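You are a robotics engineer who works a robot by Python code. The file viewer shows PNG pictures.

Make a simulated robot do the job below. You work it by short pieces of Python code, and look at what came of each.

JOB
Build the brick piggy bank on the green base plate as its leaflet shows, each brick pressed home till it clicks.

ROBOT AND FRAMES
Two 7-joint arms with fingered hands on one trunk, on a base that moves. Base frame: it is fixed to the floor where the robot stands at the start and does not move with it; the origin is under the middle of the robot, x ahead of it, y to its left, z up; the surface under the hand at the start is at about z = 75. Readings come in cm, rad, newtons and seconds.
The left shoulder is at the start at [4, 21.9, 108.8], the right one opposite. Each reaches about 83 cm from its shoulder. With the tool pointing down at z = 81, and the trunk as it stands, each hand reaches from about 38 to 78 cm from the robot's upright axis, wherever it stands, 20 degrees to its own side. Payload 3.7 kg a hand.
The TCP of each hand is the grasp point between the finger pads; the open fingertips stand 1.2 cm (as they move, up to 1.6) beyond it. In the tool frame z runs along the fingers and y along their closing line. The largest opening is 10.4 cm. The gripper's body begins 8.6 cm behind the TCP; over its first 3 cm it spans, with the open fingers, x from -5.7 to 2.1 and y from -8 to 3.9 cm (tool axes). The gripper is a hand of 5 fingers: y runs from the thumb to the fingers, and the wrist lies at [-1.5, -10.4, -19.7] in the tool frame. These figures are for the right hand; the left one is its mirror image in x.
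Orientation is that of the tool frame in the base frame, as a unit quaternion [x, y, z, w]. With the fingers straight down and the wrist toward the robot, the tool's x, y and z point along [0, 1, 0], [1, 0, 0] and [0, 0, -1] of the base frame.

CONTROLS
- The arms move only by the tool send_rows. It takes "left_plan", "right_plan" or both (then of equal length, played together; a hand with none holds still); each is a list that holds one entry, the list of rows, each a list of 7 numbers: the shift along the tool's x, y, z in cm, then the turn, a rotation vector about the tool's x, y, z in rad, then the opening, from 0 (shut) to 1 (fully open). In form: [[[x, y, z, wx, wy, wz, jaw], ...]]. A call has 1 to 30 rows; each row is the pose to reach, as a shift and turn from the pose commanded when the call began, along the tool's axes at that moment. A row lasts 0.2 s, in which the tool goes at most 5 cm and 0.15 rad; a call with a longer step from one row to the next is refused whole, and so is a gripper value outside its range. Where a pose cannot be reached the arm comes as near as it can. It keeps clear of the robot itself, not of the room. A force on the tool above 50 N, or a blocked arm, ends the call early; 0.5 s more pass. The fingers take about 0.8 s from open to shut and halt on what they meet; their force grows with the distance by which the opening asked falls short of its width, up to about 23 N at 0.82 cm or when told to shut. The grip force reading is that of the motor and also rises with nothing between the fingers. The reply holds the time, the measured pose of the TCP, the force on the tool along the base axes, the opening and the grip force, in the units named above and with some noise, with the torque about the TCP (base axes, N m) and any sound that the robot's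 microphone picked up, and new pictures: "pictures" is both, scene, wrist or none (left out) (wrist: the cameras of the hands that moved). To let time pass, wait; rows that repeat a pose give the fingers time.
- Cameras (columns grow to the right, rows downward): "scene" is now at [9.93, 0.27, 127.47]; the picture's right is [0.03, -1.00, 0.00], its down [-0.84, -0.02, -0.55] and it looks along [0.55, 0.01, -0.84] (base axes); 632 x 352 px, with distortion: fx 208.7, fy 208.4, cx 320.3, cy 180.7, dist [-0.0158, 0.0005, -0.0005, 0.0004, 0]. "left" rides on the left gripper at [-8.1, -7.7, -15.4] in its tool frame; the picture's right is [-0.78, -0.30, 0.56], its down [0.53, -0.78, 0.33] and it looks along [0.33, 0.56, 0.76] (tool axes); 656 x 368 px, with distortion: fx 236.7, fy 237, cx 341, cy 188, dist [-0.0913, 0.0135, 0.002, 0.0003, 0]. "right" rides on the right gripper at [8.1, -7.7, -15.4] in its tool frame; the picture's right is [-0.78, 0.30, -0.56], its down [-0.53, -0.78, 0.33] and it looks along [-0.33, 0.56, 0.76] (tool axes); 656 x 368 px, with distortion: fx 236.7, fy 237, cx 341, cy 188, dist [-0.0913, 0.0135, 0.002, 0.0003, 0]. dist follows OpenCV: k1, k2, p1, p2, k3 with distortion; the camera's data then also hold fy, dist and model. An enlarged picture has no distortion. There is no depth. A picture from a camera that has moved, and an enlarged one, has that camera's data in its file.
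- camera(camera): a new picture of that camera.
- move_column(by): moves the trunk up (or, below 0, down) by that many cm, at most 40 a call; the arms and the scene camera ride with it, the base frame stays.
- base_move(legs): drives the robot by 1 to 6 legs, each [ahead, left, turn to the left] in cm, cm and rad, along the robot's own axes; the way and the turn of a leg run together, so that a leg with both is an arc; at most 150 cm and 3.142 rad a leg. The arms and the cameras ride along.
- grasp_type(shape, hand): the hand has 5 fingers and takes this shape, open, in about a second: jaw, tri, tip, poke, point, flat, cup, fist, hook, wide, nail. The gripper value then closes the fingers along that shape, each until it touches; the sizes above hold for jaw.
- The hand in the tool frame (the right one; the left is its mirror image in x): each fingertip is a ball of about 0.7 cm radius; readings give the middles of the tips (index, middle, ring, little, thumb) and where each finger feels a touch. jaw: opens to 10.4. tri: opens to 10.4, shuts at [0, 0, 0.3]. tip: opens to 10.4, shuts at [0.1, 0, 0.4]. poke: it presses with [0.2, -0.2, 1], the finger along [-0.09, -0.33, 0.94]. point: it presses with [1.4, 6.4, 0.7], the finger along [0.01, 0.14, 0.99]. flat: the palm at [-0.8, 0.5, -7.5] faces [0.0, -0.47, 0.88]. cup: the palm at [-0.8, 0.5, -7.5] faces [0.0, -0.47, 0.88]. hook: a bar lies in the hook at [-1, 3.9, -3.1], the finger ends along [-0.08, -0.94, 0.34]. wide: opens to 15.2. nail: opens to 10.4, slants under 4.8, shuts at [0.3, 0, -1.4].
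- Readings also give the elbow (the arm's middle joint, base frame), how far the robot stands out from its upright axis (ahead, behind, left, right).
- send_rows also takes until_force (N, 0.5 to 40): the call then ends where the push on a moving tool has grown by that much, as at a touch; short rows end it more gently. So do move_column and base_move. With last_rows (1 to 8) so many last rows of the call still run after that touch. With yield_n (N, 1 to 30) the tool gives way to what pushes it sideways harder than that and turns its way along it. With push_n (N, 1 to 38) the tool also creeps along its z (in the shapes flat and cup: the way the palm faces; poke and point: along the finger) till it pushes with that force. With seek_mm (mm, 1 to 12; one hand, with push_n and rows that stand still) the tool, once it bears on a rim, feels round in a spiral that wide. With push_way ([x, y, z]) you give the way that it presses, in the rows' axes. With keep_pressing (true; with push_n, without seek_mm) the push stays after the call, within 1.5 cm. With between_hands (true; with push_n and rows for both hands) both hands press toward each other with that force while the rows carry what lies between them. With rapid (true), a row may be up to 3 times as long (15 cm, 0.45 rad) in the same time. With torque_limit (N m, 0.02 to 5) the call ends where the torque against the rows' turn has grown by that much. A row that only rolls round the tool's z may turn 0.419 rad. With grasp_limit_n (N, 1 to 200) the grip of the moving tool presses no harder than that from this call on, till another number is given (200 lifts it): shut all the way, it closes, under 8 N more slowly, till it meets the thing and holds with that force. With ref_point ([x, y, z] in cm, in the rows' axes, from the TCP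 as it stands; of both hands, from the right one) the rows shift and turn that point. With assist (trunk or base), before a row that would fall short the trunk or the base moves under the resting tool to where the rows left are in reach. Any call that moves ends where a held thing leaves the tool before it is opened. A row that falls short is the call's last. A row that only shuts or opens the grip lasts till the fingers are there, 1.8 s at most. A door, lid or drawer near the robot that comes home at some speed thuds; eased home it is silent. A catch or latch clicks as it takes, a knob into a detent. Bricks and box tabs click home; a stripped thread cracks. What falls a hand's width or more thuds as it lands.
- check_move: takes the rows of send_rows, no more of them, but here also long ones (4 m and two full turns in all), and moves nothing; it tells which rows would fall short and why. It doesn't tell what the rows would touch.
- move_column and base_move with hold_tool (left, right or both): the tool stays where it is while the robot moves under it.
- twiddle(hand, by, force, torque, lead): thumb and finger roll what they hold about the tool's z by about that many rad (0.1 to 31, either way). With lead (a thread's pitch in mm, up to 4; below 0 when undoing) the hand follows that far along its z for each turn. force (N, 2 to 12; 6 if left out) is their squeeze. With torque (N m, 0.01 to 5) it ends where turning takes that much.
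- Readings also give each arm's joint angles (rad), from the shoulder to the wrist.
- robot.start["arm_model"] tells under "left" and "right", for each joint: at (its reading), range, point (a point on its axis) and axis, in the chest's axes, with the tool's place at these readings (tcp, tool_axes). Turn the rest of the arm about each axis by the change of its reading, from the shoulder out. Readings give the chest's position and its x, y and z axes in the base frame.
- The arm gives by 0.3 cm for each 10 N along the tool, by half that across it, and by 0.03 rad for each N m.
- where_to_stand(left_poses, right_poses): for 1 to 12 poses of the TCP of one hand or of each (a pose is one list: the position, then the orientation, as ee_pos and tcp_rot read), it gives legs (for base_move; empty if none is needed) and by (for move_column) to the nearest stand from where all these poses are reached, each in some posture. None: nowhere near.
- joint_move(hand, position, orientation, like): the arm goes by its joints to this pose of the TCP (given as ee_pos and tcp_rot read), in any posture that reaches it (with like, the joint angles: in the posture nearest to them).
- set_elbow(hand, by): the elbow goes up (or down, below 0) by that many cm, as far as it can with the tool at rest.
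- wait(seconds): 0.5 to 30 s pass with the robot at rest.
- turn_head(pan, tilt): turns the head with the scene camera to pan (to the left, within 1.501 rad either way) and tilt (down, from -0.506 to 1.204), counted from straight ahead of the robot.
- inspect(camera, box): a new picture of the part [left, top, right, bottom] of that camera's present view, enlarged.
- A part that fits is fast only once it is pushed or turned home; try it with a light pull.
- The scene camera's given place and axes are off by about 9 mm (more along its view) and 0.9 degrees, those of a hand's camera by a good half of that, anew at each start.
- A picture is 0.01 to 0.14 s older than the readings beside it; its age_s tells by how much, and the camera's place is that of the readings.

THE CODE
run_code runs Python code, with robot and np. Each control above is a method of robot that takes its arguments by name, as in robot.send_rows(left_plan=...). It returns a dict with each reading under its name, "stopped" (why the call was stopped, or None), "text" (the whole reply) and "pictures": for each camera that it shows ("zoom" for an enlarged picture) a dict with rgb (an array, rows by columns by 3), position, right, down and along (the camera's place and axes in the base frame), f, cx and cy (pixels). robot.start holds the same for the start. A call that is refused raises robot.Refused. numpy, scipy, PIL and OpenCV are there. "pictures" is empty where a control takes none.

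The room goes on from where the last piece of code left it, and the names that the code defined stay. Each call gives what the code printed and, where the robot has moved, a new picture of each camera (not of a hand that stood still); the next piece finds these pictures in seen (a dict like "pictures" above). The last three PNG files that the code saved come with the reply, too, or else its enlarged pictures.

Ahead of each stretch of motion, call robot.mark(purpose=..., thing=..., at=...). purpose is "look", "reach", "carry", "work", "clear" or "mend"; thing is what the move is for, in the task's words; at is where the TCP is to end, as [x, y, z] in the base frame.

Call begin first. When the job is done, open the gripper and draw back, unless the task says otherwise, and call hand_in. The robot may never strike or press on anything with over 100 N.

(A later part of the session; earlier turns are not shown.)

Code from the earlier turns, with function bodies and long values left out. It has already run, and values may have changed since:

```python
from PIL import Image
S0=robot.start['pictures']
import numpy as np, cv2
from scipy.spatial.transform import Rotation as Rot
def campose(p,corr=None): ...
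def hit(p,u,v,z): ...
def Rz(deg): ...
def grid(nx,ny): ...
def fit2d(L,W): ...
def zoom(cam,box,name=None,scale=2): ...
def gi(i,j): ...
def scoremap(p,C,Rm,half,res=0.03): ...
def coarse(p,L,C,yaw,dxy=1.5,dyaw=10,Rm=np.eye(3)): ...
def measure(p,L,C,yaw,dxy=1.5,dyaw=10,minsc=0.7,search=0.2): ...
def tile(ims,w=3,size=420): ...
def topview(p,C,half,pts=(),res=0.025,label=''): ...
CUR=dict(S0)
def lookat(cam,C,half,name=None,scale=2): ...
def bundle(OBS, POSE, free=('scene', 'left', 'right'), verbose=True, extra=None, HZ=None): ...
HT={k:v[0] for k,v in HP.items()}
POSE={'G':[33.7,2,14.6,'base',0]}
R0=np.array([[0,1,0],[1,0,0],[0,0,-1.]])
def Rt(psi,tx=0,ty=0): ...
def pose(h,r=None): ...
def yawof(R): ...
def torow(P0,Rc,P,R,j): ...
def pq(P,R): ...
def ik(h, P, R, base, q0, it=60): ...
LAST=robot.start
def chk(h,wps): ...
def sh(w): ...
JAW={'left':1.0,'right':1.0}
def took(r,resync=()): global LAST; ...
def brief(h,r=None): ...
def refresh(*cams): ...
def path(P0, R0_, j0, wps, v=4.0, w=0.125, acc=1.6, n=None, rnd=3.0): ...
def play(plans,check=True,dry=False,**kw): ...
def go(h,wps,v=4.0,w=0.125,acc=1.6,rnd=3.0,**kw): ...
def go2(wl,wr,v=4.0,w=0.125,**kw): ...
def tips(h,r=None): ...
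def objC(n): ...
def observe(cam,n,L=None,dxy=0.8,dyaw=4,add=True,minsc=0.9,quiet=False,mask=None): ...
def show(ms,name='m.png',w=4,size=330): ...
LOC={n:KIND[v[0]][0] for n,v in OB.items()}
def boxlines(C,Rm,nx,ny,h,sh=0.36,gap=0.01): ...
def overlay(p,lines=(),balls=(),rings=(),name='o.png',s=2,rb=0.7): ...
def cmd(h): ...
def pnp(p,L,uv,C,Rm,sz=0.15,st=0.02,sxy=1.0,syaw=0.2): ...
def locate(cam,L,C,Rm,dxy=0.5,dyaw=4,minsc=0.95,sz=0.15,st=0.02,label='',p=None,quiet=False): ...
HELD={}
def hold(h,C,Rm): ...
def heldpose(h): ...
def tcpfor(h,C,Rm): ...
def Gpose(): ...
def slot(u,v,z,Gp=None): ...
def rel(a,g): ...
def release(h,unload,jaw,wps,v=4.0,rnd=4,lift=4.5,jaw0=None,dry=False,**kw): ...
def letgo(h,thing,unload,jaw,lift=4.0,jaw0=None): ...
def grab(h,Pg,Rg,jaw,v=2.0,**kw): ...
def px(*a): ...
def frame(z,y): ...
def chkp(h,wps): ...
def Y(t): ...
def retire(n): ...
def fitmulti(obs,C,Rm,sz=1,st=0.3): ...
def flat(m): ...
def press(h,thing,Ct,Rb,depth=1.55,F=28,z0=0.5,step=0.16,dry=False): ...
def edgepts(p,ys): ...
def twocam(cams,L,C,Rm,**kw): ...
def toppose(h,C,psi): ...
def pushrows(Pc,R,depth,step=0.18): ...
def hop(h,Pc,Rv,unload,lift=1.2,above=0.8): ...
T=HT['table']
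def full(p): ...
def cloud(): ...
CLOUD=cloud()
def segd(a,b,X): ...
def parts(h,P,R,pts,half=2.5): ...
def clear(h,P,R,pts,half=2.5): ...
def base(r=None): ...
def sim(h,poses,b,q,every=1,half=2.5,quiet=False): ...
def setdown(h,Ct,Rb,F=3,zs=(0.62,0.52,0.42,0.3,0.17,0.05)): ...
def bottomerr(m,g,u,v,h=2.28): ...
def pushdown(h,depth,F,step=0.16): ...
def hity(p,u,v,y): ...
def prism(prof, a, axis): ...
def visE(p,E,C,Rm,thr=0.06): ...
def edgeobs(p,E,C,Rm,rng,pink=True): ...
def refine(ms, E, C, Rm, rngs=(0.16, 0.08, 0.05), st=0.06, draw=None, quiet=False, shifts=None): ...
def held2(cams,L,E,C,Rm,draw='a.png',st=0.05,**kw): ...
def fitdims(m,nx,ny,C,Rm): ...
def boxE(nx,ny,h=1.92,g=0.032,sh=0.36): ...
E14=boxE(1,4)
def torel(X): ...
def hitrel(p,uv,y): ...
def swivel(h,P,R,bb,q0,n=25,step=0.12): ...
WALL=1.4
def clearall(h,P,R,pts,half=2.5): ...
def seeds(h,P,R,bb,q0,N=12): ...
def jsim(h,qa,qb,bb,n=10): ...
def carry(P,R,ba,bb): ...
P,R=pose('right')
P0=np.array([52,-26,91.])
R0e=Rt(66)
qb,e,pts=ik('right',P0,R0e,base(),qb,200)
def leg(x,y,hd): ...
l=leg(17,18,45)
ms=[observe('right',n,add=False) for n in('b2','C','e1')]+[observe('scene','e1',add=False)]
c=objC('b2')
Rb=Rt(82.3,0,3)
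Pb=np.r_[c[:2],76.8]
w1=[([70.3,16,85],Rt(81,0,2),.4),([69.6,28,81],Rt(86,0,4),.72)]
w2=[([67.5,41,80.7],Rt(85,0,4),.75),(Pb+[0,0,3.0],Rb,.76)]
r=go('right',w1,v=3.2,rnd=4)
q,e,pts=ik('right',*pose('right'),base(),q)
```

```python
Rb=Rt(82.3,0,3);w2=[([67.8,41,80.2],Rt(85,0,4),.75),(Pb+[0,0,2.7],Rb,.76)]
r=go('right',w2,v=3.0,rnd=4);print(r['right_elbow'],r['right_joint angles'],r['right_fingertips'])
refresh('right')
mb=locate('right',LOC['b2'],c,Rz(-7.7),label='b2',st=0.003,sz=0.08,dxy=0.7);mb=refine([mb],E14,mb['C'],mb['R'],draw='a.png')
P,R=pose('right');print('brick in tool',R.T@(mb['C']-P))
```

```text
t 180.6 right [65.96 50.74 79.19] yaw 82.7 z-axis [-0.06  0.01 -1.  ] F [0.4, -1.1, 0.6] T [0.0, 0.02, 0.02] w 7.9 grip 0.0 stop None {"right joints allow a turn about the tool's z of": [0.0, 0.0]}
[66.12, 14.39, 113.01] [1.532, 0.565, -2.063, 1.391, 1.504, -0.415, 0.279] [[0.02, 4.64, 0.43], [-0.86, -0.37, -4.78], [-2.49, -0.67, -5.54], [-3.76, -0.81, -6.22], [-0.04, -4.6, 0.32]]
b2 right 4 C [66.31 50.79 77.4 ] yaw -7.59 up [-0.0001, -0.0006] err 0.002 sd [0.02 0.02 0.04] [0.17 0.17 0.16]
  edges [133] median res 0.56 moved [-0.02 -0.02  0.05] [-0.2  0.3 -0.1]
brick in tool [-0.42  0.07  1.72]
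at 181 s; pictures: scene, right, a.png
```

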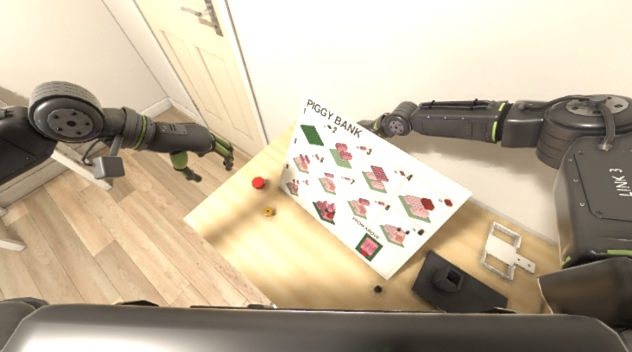

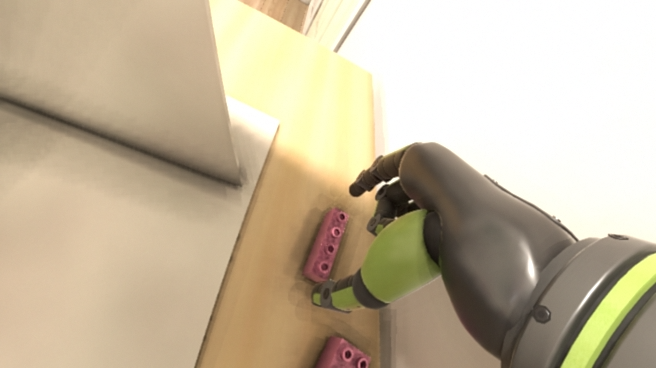

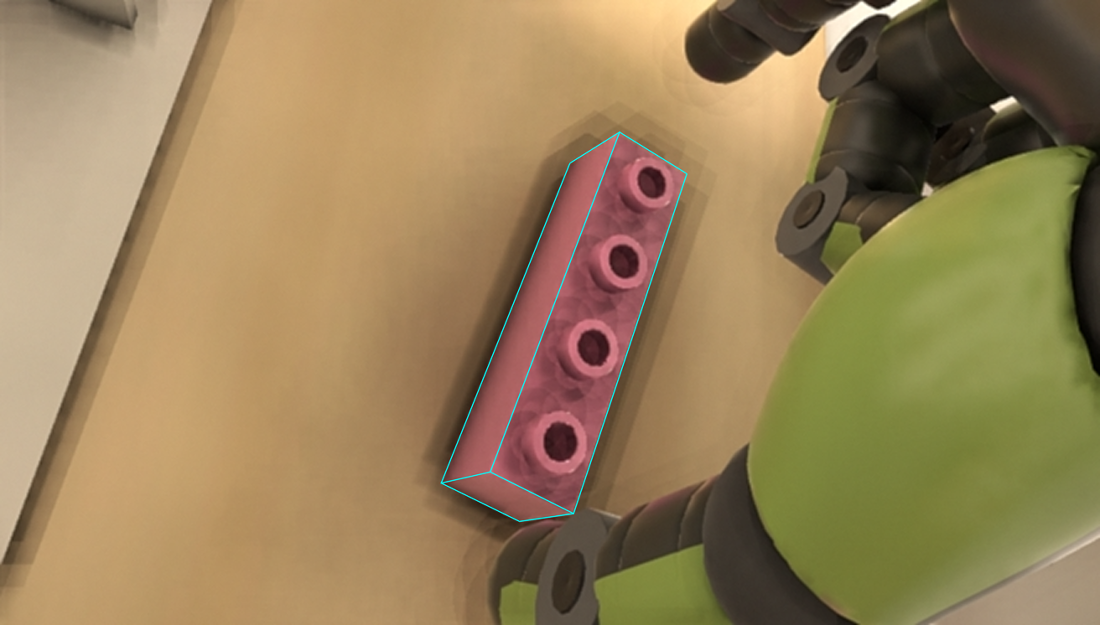

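```python
MOUNT={}
for h in('left','right'):
    P,R=pose(h,robot.start);Rc,tc=campose(S0[h],np.zeros(6));MOUNT[h]=(R.T@(tc-P),R.T@Rc);print(MOUNT[h][0])
def toolfrom(p):
    Rc,tc=campose(p,np.zeros(6));t,Rm=MOUNT[p['cam']];R=Rc@Rm.T;return tc-R@t,R
def refresh(*cams):
    for c_ in cams:
        p=robot.camera(camera=c_)['pictures'][c_];p['cam']=c_;CUR[c_]=p
        if c_!='scene':
            P,R=toolfrom(p);LAST[c_+'_ee_pos']=list(P);LAST[c_+'_tcp_rot']=list(Rot.from_matrix(R).as_quat())
print(pose('right')[0]);refresh('right');print(pose('right')[0])
P,R=pose('right');print('brick in tool',R.T@(mb['C']-P))
Rb=Rt(82.4,0,2.5);out=Rt(82.4)[:,0]
Pb=mb['C']-[0,0,2.28-1.4]+out*0.06-Rb[:,2]*0.35+Rb[:,1]*0.12
r=grab('right',Pb,Rb,0.74,v=1.2,grasp_limit_n=18)
refresh('right');print(r['right_fingertips'])
mb=locate('right',LOC['b2'],*flat(mb),label='b2',st=0.01,sz=0.08);mb=refine([mb],E14,mb['C'],mb['R'],draw='a.png');hold('right',mb['C'],mb['R']);print(HELD['right'][0],mb['R'][:,2])
```

```text
[ -7.99  -7.78 -15.32]
[  8.15  -7.74 -15.38]
[65.96 50.74 79.19]
[66.09 50.91 79.27]
brick in tool [-0.32 -0.11  1.8 ]
t 183.1 right [66.09 50.73 76.98] yaw 82.3 z-axis [-0.04  0.01 -1.  ] F [-0.6, 0.3, 0.9] T [0.05, 0.0, 0.0] w 5.75 grip 18.1 stop None {'right_touch': [[0.13, 2.93, 0.4], None, None, None, [-0.02, -3.51, 0.29]], "right joints allow a turn about the tool's z of": [0.0, 0.0]}
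[[0.19, 3.33, 0.38], [-0.83, -0.27, -5.35], [-2.45, -0.73, -5.95], [-3.57, -0.78, -6.68], [-0.02, -4.07, 0.24]]
b2 right 4 C [66.16 50.47 77.36] yaw -7.37 up [0.0009, 0.0076] err 0.003 sd [0.04 0.03 0.06] [0.47 0.57 0.27]
  edges [116] median res 0.25 moved [ 0.03  0.02 -0.04] [0.2 0.6 0.2]
[ 0.01 -0.33 -0.44] [0.01 0.   1.  ]
at 183 s; pictures: scene, right, a.png
```

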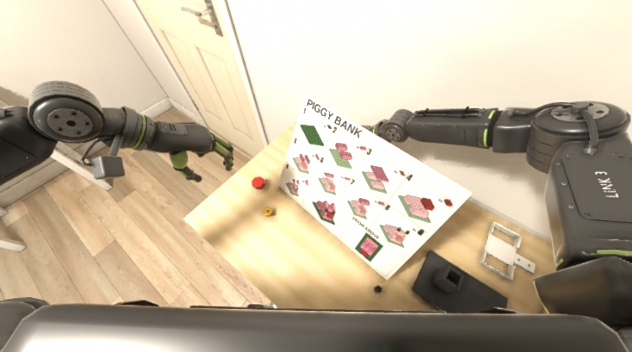

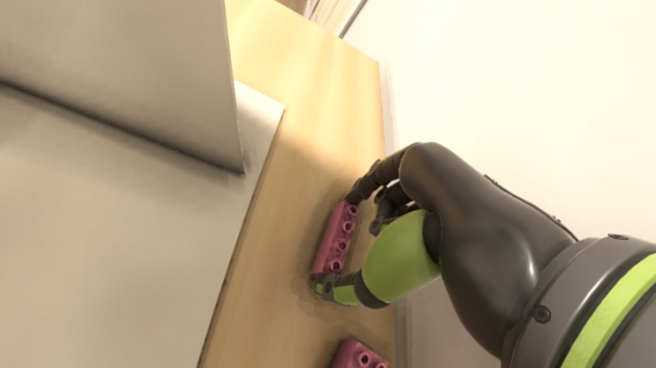

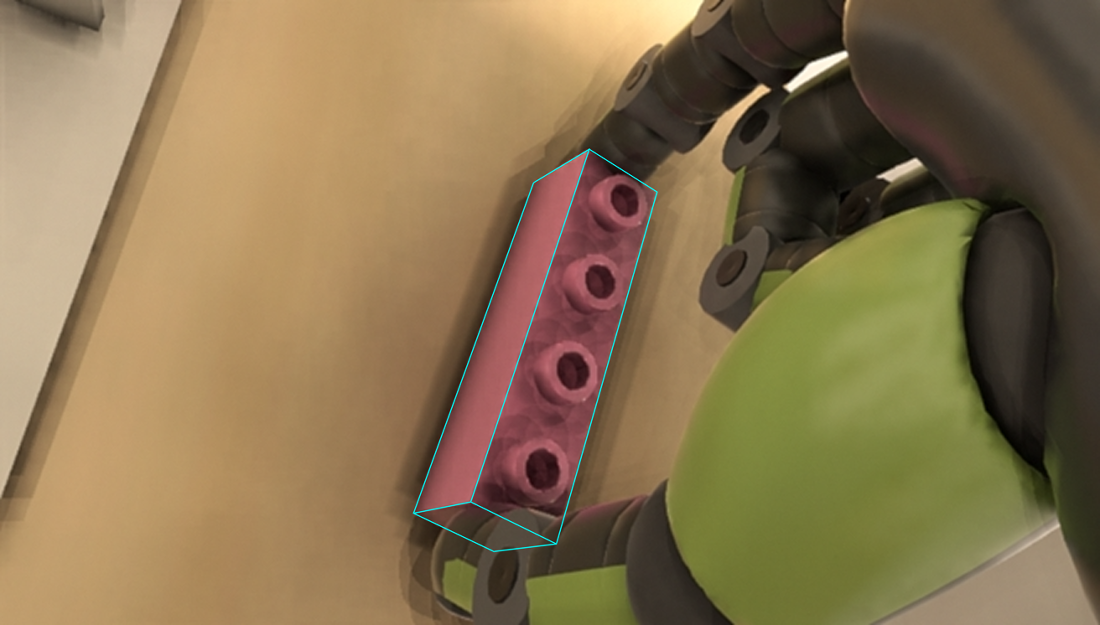

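```python
import inspect
print(pose('right')); print(base()); print(HELD); print(JAW); print(POSE)
```

```text
(array([66.22, 50.82, 76.88]), array([[-0.99,  0.14, -0.05],
       [ 0.14,  0.99,  0.01],
       [ 0.05, -0.  , -1.  ]]))
(17.22, 18.57, np.float64(44.991897075501186), 115.06)
{'left': (array([ 3.32, -0.31, -0.31]), array([[-0.01,  1.  ,  0.02],
       [ 1.  ,  0.01,  0.  ],
       [ 0.  ,  0.02, -1.  ]])), 'right': (array([ 0.01, -0.33, -0.44]), array([[-1.  ,  0.01,  0.03],
       [ 0.01,  1.  ,  0.  ],
       [-0.03,  0.  , -1.  ]]))}
{'left': 0.5, 'right': 0.0}
{'G': [33.74, 1.97, 16.3, 'base', 0], 'A': [np.float64(21.22395243790929), np.float64(54.42596387075441), np.float64(66.2540651170039), 'brick', 0], 'B': [np.float64(29.330106792962315), np.float64(23.502111907659362), np.float64(-22.665951262546212), 'brick', 0], 'P': [np.float64(27.703935439622864), np.float64(40.46163754581387), np.float64(3.783102690673524), 'plate', 0], 'k1': [np.float64(38.062945370931395), np.float64(18.800611785703392), np.float64(8.118768156873838e-17), 'brick', 0], 'k2': [np.float64(41.3834430669042), np.float64(-9.718039042289597), np.float64(1.5804069131469249e-16), 'brick', 0], 'S': [np.float64(35.623641227568335), np.float64(-12.76875009258651), np.float64(-36.72784570240084), 'brick', 0], 'b1': [np.float64(64.95238756387032), np.float64(12.56577944789888), np.float64(-58.8445519051144), 'brick', 0], 'e1': [np.float64(70.53487502595391), np.float64(18.787122222042164), np.float64(2.7059137635695186e-16), 'brick', 0], 'R': [np.float64(74.1911984387446), np.float64(9.698861216342388), np.float64(36.92525102940359), 'brick', 0], 'e2': [np.float64(39.0204604002802), np.float64(-60.65207198682368), np.float64(-8.020630877000648e-16), 'brick', 0], 'G_0': [np.float64(33.39433374388457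), np.float64(2.0439477446758905), np.float64(14.471383354580983), 'base', 0], 'G_1': [np.float64(33.504631064998996), np.float64(2.1590861551316367), np.float64(14.402138166634508), 'base', 0], 'G_2': [np.float64(33.50778134079309), np.float64(2.073505735466624), np.float64(13.909575901742842), 'base', 0], 'C': [69.28, 40.13, 71.1, 'brick', 0], 'b2': [66.15, 50.68, -7.7, 'brick', 0], 'G_3': [np.float64(33.92055064713922), np.float64(2.001823842106705), np.float64(15.012074196307337), 'base', 0]}
at 183 s; pictures: none, as the robot has not moved
```

```python
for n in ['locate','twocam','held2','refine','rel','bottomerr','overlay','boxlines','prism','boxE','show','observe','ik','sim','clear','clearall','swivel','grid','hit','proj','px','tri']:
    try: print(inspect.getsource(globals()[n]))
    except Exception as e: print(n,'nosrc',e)
print({k:np.array(v).shape for k,v in LOC.items()}); print(HT, T)
```

```text
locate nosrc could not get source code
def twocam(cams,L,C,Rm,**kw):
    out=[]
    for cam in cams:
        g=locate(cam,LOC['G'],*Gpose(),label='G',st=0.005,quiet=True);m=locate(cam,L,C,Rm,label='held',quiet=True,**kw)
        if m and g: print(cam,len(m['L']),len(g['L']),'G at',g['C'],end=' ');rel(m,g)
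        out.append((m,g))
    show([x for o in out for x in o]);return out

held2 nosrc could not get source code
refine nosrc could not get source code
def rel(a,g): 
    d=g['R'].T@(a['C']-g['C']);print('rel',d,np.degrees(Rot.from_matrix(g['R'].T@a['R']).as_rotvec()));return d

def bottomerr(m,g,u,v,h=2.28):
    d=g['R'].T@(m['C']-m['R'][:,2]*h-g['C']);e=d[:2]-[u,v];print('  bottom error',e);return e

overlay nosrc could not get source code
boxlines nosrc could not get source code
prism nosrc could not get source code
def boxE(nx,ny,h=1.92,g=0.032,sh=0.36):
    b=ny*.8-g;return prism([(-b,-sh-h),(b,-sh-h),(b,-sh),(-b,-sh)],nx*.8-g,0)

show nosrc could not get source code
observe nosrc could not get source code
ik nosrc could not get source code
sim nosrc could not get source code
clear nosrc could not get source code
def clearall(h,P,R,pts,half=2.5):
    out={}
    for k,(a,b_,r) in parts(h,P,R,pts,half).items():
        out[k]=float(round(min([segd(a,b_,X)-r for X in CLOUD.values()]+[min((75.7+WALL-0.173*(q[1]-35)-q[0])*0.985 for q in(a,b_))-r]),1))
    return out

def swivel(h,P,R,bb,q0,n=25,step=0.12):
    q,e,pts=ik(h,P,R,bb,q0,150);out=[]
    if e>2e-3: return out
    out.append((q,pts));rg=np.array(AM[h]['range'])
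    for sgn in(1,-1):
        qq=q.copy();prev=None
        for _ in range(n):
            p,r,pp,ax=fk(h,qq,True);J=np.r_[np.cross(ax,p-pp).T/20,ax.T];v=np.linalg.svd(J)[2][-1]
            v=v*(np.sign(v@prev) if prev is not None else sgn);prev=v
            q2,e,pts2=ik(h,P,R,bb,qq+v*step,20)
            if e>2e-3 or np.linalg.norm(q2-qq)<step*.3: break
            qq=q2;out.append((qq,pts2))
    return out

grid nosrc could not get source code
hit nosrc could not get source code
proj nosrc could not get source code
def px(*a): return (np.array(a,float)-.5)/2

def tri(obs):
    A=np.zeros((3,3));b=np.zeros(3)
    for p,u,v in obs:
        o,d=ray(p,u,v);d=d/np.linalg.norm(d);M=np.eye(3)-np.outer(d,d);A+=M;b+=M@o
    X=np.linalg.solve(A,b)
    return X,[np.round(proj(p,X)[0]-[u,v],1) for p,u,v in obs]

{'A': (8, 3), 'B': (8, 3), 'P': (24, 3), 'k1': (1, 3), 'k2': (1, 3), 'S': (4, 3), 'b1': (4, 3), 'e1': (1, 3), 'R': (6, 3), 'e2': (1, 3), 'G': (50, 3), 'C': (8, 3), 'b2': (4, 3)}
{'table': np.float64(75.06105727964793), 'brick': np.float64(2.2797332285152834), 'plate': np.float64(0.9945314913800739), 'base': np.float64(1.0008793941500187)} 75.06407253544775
at 183 s; pictures: none, as the robot has not moved
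```

```python
wp=[(np.array([66.2,50.7,79.7]),Rt(82.3,0,3)),(np.array([67.8,41,80.3]),Rt(85,0,4)),(np.array([69.6,28,81]),Rt(86,0,4)),(np.array([70.3,16,85]),Rt(81,0,2)),(np.array([66.3,13,91]),Rt(76))]
print(chkp('right',wp))
import dis
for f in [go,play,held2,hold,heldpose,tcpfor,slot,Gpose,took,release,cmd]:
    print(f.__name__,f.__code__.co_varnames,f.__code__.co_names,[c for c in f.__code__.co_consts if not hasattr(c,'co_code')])
print(CLOUD.keys(), WALL)
refresh('right','scene','left')
Image.fromarray(CUR['right']['rgb']).resize((1312,736)).save('a.png')
Image.fromarray(CUR['scene']['rgb']).resize((1264,704)).save('b.png')
```

```text
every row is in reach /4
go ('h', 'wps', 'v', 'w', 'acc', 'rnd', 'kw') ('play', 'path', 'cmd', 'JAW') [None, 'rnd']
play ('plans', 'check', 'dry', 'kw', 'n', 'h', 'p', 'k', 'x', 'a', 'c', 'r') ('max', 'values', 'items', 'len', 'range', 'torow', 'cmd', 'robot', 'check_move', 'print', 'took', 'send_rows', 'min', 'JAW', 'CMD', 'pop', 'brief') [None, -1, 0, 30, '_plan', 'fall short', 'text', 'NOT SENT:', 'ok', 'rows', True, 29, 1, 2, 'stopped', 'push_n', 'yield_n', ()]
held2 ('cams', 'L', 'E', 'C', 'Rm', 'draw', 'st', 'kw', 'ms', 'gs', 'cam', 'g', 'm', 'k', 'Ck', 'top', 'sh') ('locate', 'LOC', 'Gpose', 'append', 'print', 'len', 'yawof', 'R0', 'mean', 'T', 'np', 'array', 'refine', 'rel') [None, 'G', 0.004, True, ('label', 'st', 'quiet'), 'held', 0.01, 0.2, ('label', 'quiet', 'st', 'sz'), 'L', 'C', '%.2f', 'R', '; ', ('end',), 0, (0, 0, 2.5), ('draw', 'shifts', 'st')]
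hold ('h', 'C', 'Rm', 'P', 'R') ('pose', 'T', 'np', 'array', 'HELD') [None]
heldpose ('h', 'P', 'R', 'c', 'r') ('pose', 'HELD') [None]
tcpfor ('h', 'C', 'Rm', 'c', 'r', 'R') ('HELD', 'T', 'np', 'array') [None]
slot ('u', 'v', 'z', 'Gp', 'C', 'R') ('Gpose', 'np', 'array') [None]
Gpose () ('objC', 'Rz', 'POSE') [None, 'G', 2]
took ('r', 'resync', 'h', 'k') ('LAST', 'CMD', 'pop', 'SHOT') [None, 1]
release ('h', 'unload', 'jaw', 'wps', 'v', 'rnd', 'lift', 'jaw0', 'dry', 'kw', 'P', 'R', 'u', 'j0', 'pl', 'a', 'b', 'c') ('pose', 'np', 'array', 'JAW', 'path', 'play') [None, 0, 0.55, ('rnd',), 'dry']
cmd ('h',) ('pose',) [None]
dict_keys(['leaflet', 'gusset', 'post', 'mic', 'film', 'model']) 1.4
at 183 s; pictures: scene, a.png, b.png
```

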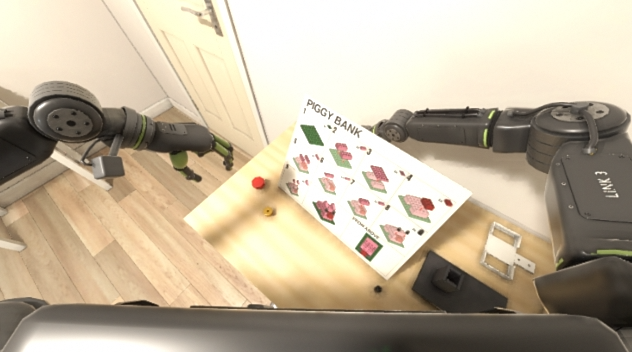

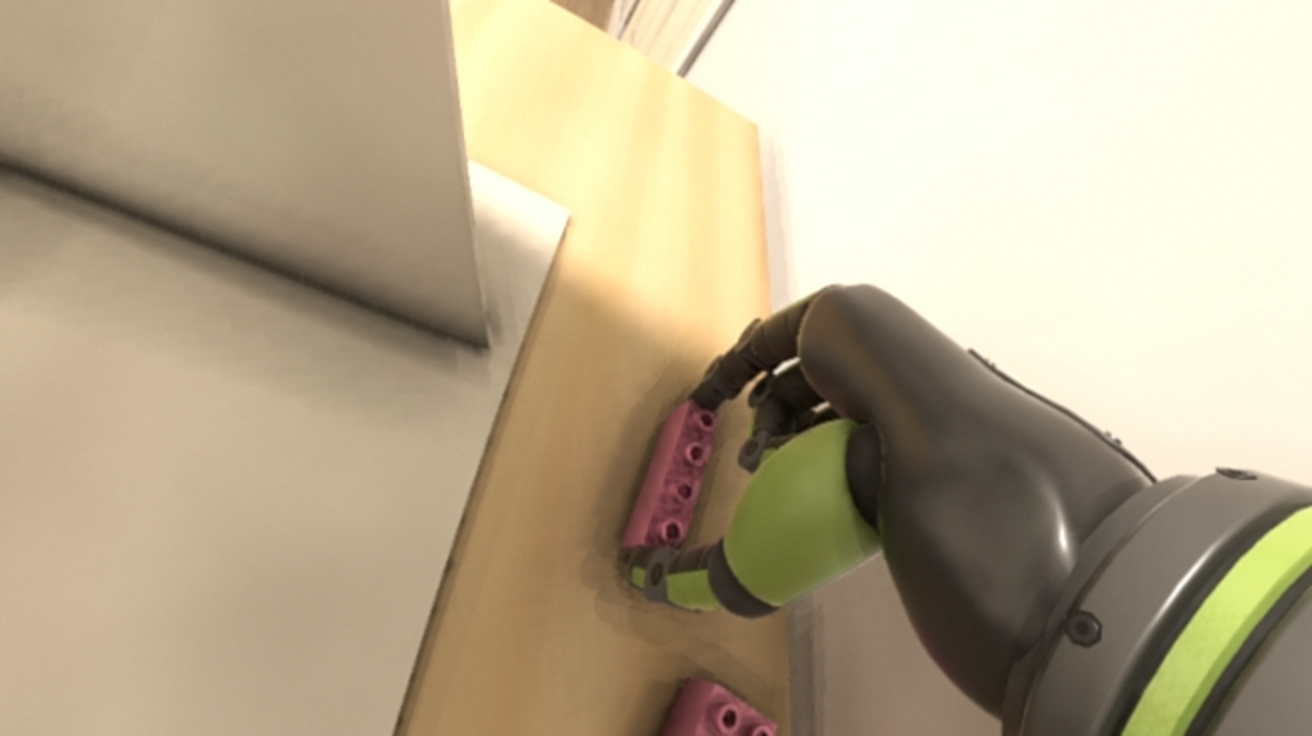

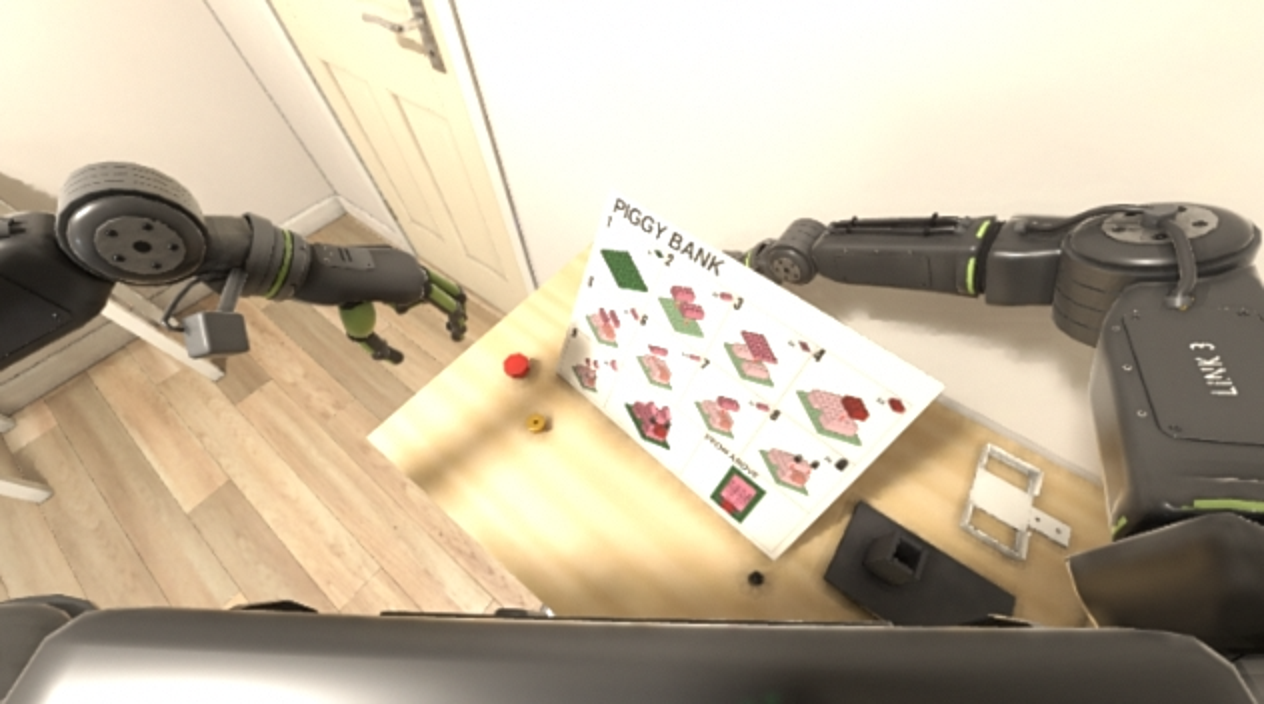

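```python
z1=zoom('scene',[285,145,345,200],'a.png',2)
z2=zoom('scene',[305,165,375,230],'b.png',2)
z3=zoom('scene',[350,205,430,270],'c.png',2)
print(z1['rgb'].shape)
```

```text
(351, 632, 3)
at 183 s; pictures: a.png, b.png, c.png
```

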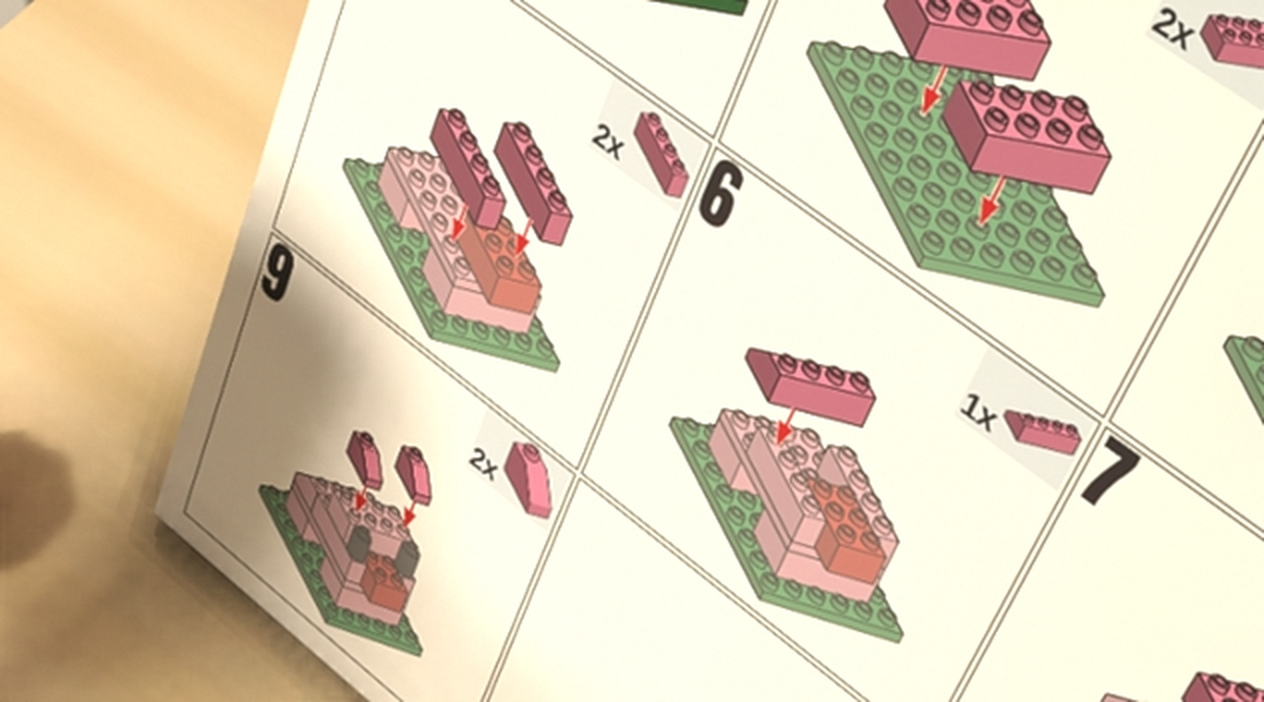

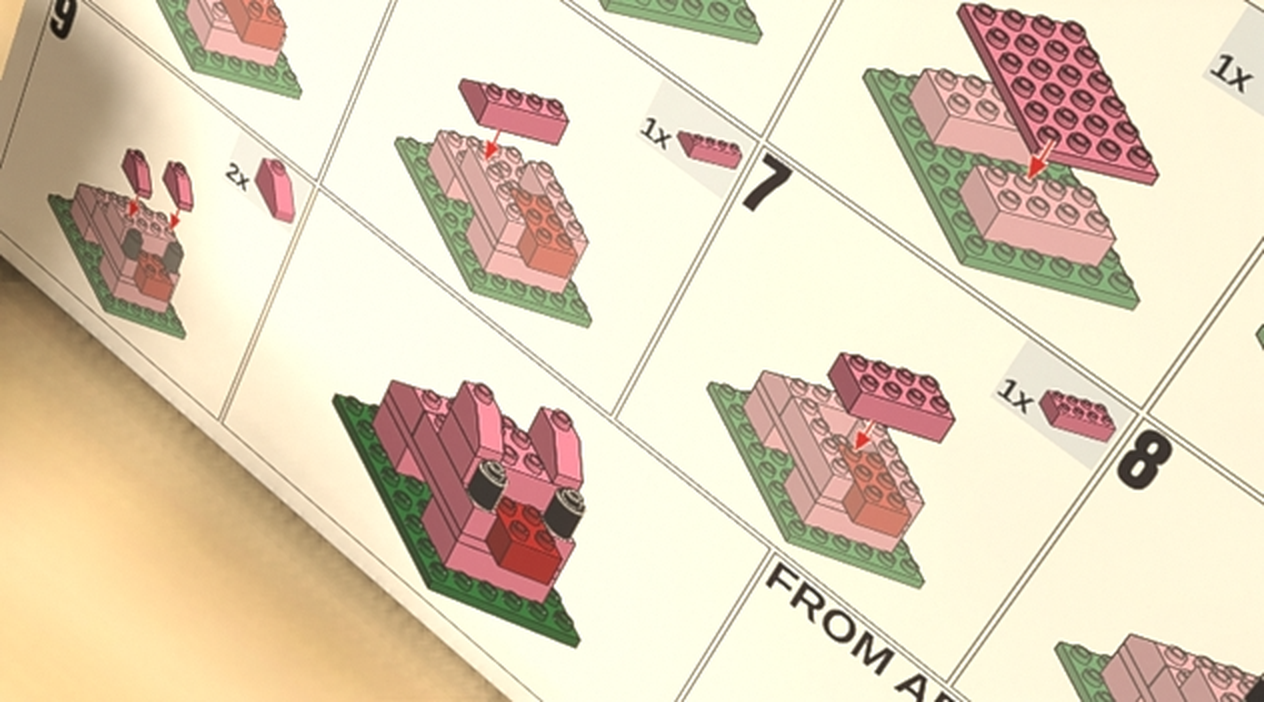

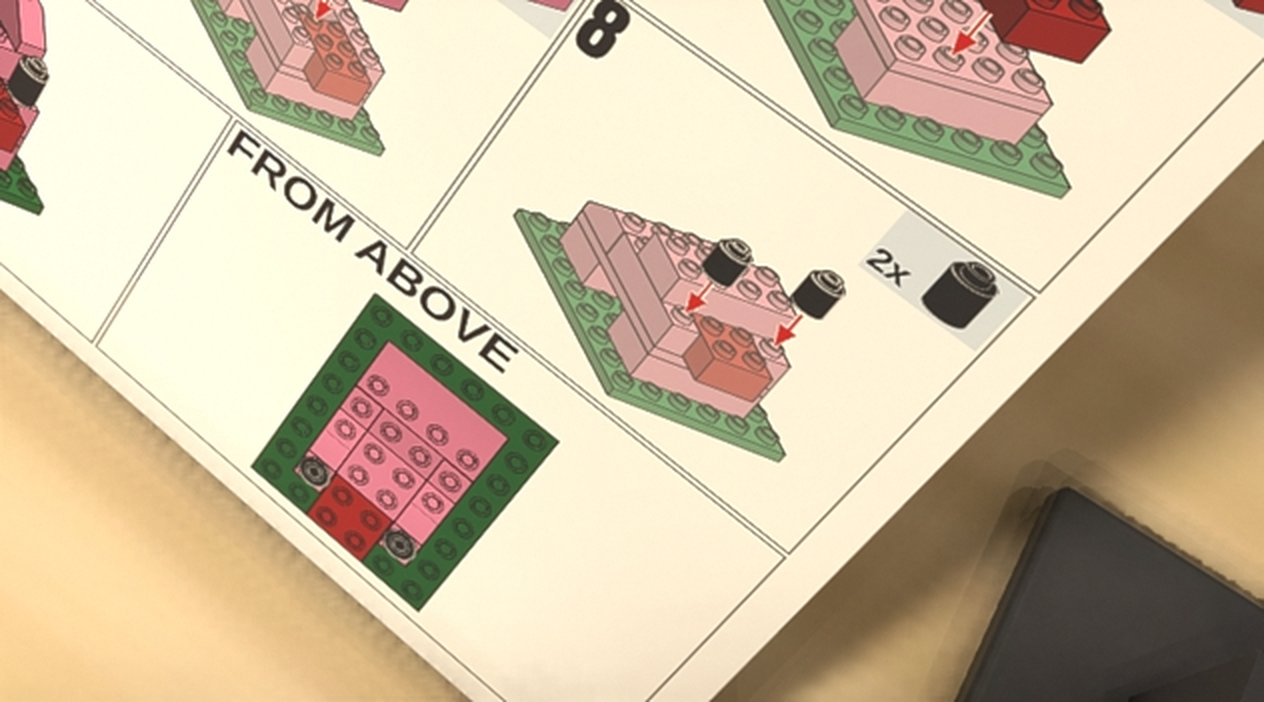

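```python
robot.mark(purpose='carry',thing='pink 1x4 brick',at=[float(v) for v in slot(-2.4,1.6,4.48)+[0,0,-0.4]])
r=go('right',[(a,b,0.0) for a,b in wp],v=3.5,rnd=2.0,until_force=None) if False else go('right',[(a,b,0.0) for a,b in wp],v=3.5,rnd=2.0)
print(r['stopped'] if r else None)
```

```text
Traceback (most recent call last):
  File "code97", line 1, in <module>
    robot.mark(purpose='carry',thing='pink 1x4 brick',at=[float(v) for v in slot(-2.4,1.6,4.48)+[0,0,-0.4]])
                                                                            ~~~~~~~~~~~~~~~~~~~^~~~~~~~~~~
TypeError: can only concatenate tuple (not "list") to tuple
at 183 s; pictures: none, as the robot has not moved
```

```python
print(slot(-2.4,1.6,4.48))
robot.mark(purpose='carry',thing='pink 1x4 brick',at=[float(v) for v in slot(-2.4,1.6,4.48)[0]+[0,0,-0.4]])
r=go('right',[(a,b,0.0) for a,b in wp],v=3.5,rnd=2.0)
print(r['stopped'] if r else None)
```

```text
(array([30.99,  2.83, 80.54]), array([[ 0.96, -0.28,  0.  ],
       [ 0.28,  0.96,  0.  ],
       [ 0.  ,  0.  ,  1.  ]]))
t 186.6 right [66.21 12.81 91.02] yaw 76.1 z-axis [ 0.  0. -1.] F [0.3, 1.4, -0.3] T [0.02, 0.01, -0.01] w 5.68 grip 17.9 stop None {'right_touch': [[-0.06, 2.94, 0.36], None, None, None, [0.02, -3.45, 0.39]], "right joints allow a turn about the tool's z of": [0.698, -3.316]}
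None
at 187 s; pictures: scene, right
```

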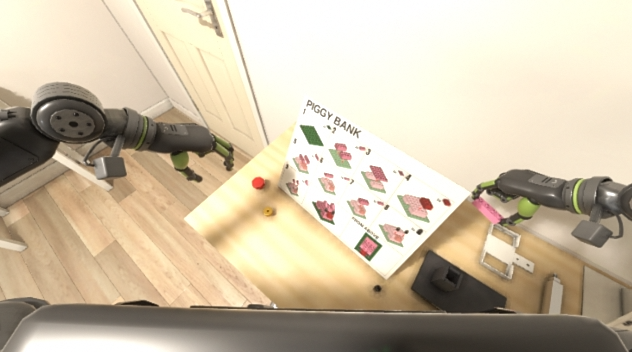

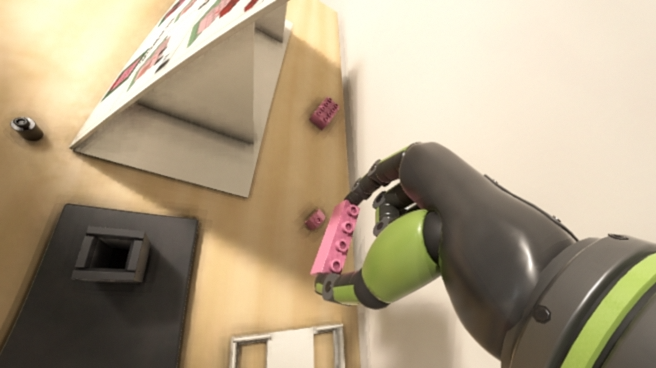

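```python
refresh('right','scene')
ZE1a=lookat('right',[70.5,19.2,77],2.6,'a.png')
ZC1a=lookat('right',[69.3,40.1,77],4.5,'b.png')
print(base())
```

```text
(17.18, 18.25, np.float64(44.991897075501186), 115.3)
at 187 s; pictures: a.png, b.png
```

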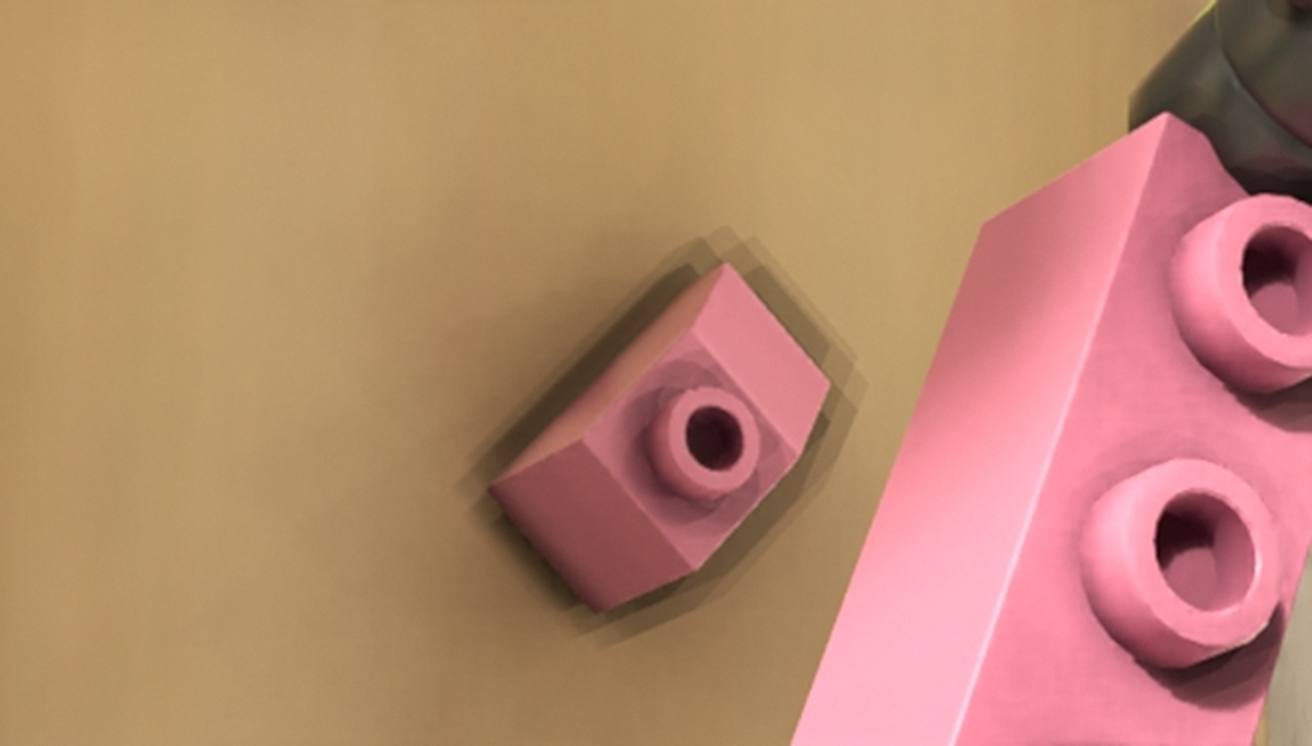

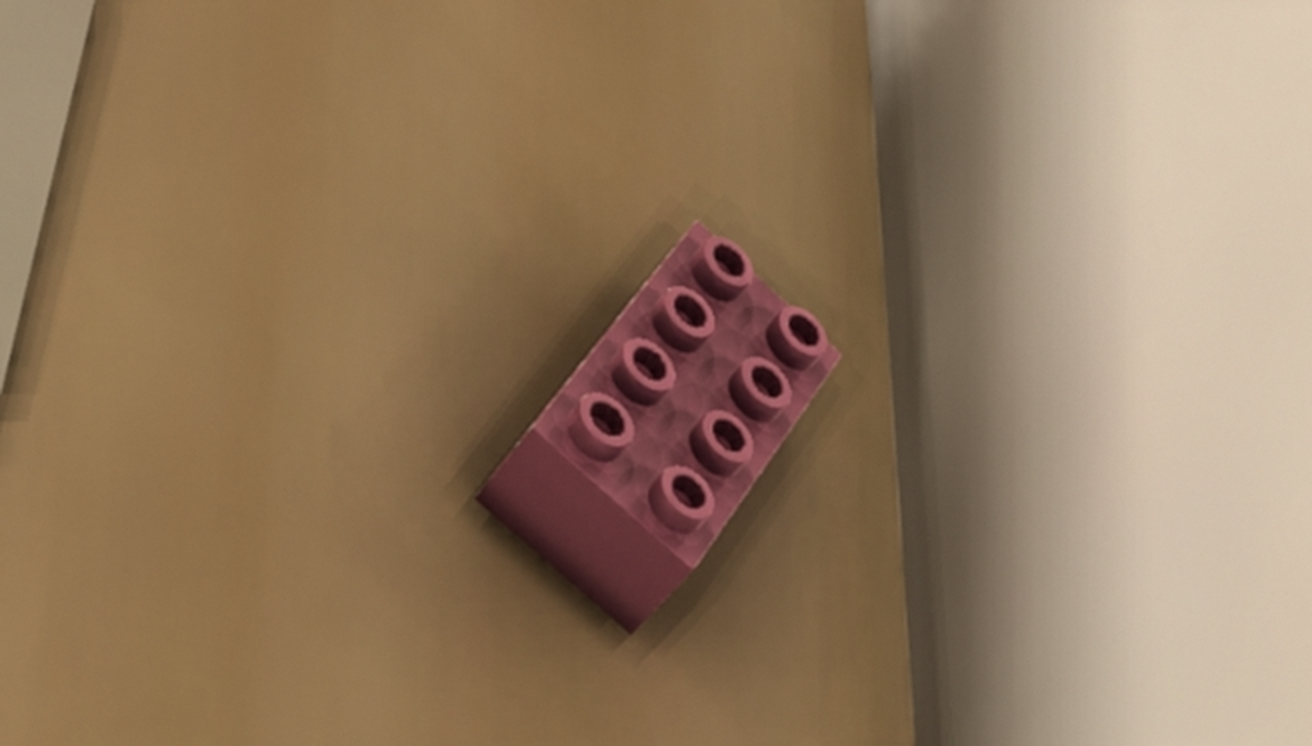

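```python
import inspect
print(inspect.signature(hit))
top=T+1.92
pts=[hit(ZE1a,*px(*q),top) for q in [(583,440),(697,568),(797,460),(692,333)]]
print(np.array(pts)); 
lo=[hit(ZE1a,*px(*q),T) for q in [(490,487),(600,611)]]
print(np.array(lo))
for zz in (0.3,0.4,0.5,0.64):
    print(zz,[hit(ZE1a,*px(*q),T+zz) for q in [(727,262),(830,383)]])
print(hit(ZE1a,*px(714,438),T+2.28))
d=(pts[2]+pts[3]-pts[0]-pts[1]);print(np.degrees(np.arctan2(d[1],d[0])))
d=pts[1]-pts[0];print(np.degrees(np.arctan2(d[1],d[0]))+90); d=lo[1]-lo[0];print(np.degrees(np.arctan2(d[1],d[0]))+90)
st=[hit(ZC1a,*px(*q),T+2.28) for q in [(729,262),(689,311),(649,364),(607,418),(803,331),(766,382),(728,435),(688,490)]]
st=np.array(st);print(st.mean(0));d=st[[0,4]].mean(0)-st[[3,7]].mean(0);print(np.degrees(np.arctan2(d[1],d[0])),np.linalg.norm(d))
print(leg(4.7,-12,34.7))
print(pose('left')[0], LAST['right_joints'] if 'right_joints' in LAST else [k for k in LAST])
```

```text
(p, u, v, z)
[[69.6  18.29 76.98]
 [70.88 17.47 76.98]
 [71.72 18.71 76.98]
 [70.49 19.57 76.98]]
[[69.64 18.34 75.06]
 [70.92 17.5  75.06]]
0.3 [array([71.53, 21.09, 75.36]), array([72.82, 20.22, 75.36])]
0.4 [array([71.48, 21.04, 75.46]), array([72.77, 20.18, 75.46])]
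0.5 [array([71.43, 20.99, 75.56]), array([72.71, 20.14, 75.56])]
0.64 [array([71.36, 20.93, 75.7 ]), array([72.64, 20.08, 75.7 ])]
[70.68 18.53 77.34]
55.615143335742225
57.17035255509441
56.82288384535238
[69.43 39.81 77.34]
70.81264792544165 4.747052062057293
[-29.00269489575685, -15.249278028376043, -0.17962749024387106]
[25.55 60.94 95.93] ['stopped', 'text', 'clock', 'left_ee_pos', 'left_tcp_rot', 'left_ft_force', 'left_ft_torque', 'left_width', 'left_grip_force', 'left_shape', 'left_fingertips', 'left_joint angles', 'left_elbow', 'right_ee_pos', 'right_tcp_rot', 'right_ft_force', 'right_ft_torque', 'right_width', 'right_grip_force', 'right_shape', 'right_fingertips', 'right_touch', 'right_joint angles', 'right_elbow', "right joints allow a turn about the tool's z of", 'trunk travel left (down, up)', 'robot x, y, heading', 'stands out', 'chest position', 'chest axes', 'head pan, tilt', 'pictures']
at 187 s; pictures: none, as the robot has not moved
```

```python
E1=dict(stud=np.array([70.68,18.53]),dir=56.5); POSE['C']=[69.36,39.97,71.0,'brick',0]
r=robot.base_move(legs=[leg(4.7,-12,34.7)]);took(r)
print(r['stopped'],base());brief('right');print(pose('left')[0])
```

```text
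None (4.77, -12.22, np.float64(34.562524648881826), 115.28)
t 189.2 right [ 52.03 -26.33  90.98] yaw 65.8 z-axis [ 0.01  0.   -1.  ] F [0.3, -0.7, 0.2] T [-0.02, 0.02, -0.03] w 5.68 grip 17.9 stop None {'right_touch': [[0.06, 2.81, 0.38], None, None, None, [-0.02, -3.48, 0.26]]}
[20.87 28.29 96.06]
at 189 s; pictures: scene, right, left
```

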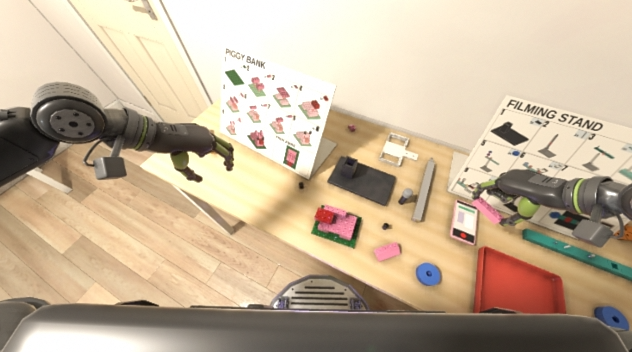

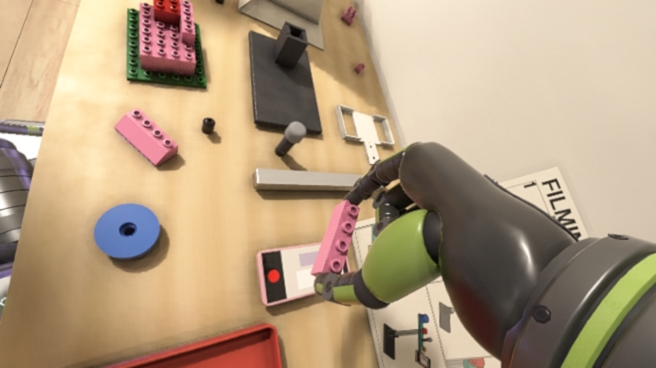

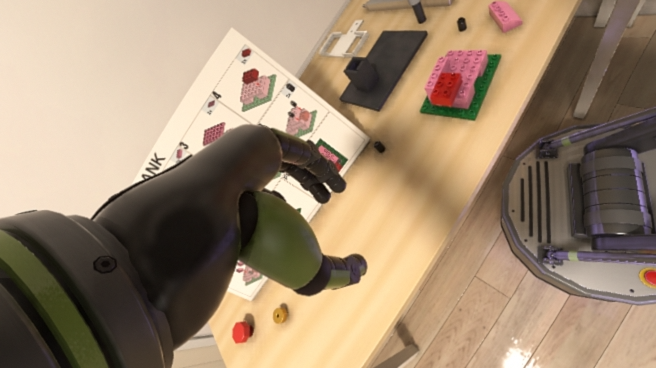

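```python
refresh('right','scene','left')
gs={}
for cam in ['scene','right','left']:
    g=locate(cam,LOC['G'],*Gpose(),label='G',st=0.004,quiet=True);gs[cam]=g
    if g: print(cam,len(g['L']),g['C'],yawof(g['R']@R0) if False else np.degrees(np.arctan2(g['R'][1,0],g['R'][0,0])))
C_,R_=heldpose('right');print(C_,np.degrees(Rot.from_matrix(R_).as_rotvec()))
m=locate('right',LOC['b2'],C_,R_,label='held',st=0.05,quiet=True)
print(m['C'],np.degrees(Rot.from_matrix(m['R']).as_rotvec()),len(m['L']))
show([gs['scene'],gs['right'],gs['left'],m])
print(LOC['b2'], E14 if 'E14' in globals() else None)
```

```text
scene 37 [33.61  1.99 76.12] 16.248130770775408
right 37 [33.71  1.95 76.09] 16.321040278882826
left 32 [33.66  2.13 76.05] 16.25293010367545
[ 51.79 -26.59  91.48] [ -0.49  -2.17 -23.74]
[ 51.83 -26.56  91.46] [ -0.5   -2.17 -24.07] 4
[[ 0.  -2.4  0. ]
 [ 0.  -0.8  0. ]
 [ 0.   0.8  0. ]
 [ 0.   2.4  0. ]] [(array([-0.77, -3.17, -2.28]), array([ 0.77, -3.17, -2.28]), array([ 0., -1., -0.]), array([ 0.,  0., -1.])), (array([-0.77, -3.17, -2.28]), array([-0.77,  3.17, -2.28]), array([ 0.,  0., -1.]), array([-1,  0,  0])), (array([ 0.77, -3.17, -2.28]), array([ 0.77,  3.17, -2.28]), array([ 0.,  0., -1.]), array([1, 0, 0])), (array([-0.77,  3.17, -2.28]), array([ 0.77,  3.17, -2.28]), array([ 0.,  0., -1.]), array([ 0.,  1., -0.])), (array([-0.77,  3.17, -2.28]), array([-0.77,  3.17, -0.36]), array([ 0.,  1., -0.]), array([-1,  0,  0])), (array([ 0.77,  3.17, -2.28]), array([ 0.77,  3.17, -0.36]), array([ 0.,  1., -0.]), array([1, 0, 0])), (array([-0.77,  3.17, -0.36]), array([ 0.77,  3.17, -0.36]), array([ 0.,  1., -0.]), array([0., 0., 1.])), (array([-0.77,  3.17, -0.36]), array([-0.77, -3.17, -0.36]), array([0., 0., 1.]), array([-1,  0,  0])), (array([ 0.77,  3.17, -0.36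]), array([ 0.77, -3.17, -0.36]), array([0., 0., 1.]), array([1, 0, 0])), (array([-0.77, -3.17, -0.36]), array([ 0.77, -3.17, -0.36]), array([0., 0., 1.]), array([ 0., -1., -0.])), (array([-0.77, -3.17, -0.36]), array([-0.77, -3.17, -2.28]), array([ 0., -1., -0.]), array([-1,  0,  0])), (array([ 0.77, -3.17, -0.36]), array([ 0.77, -3.17, -2.28]), array([ 0., -1., -0.]), array([1, 0, 0]))]
at 189 s; pictures: m.png
```

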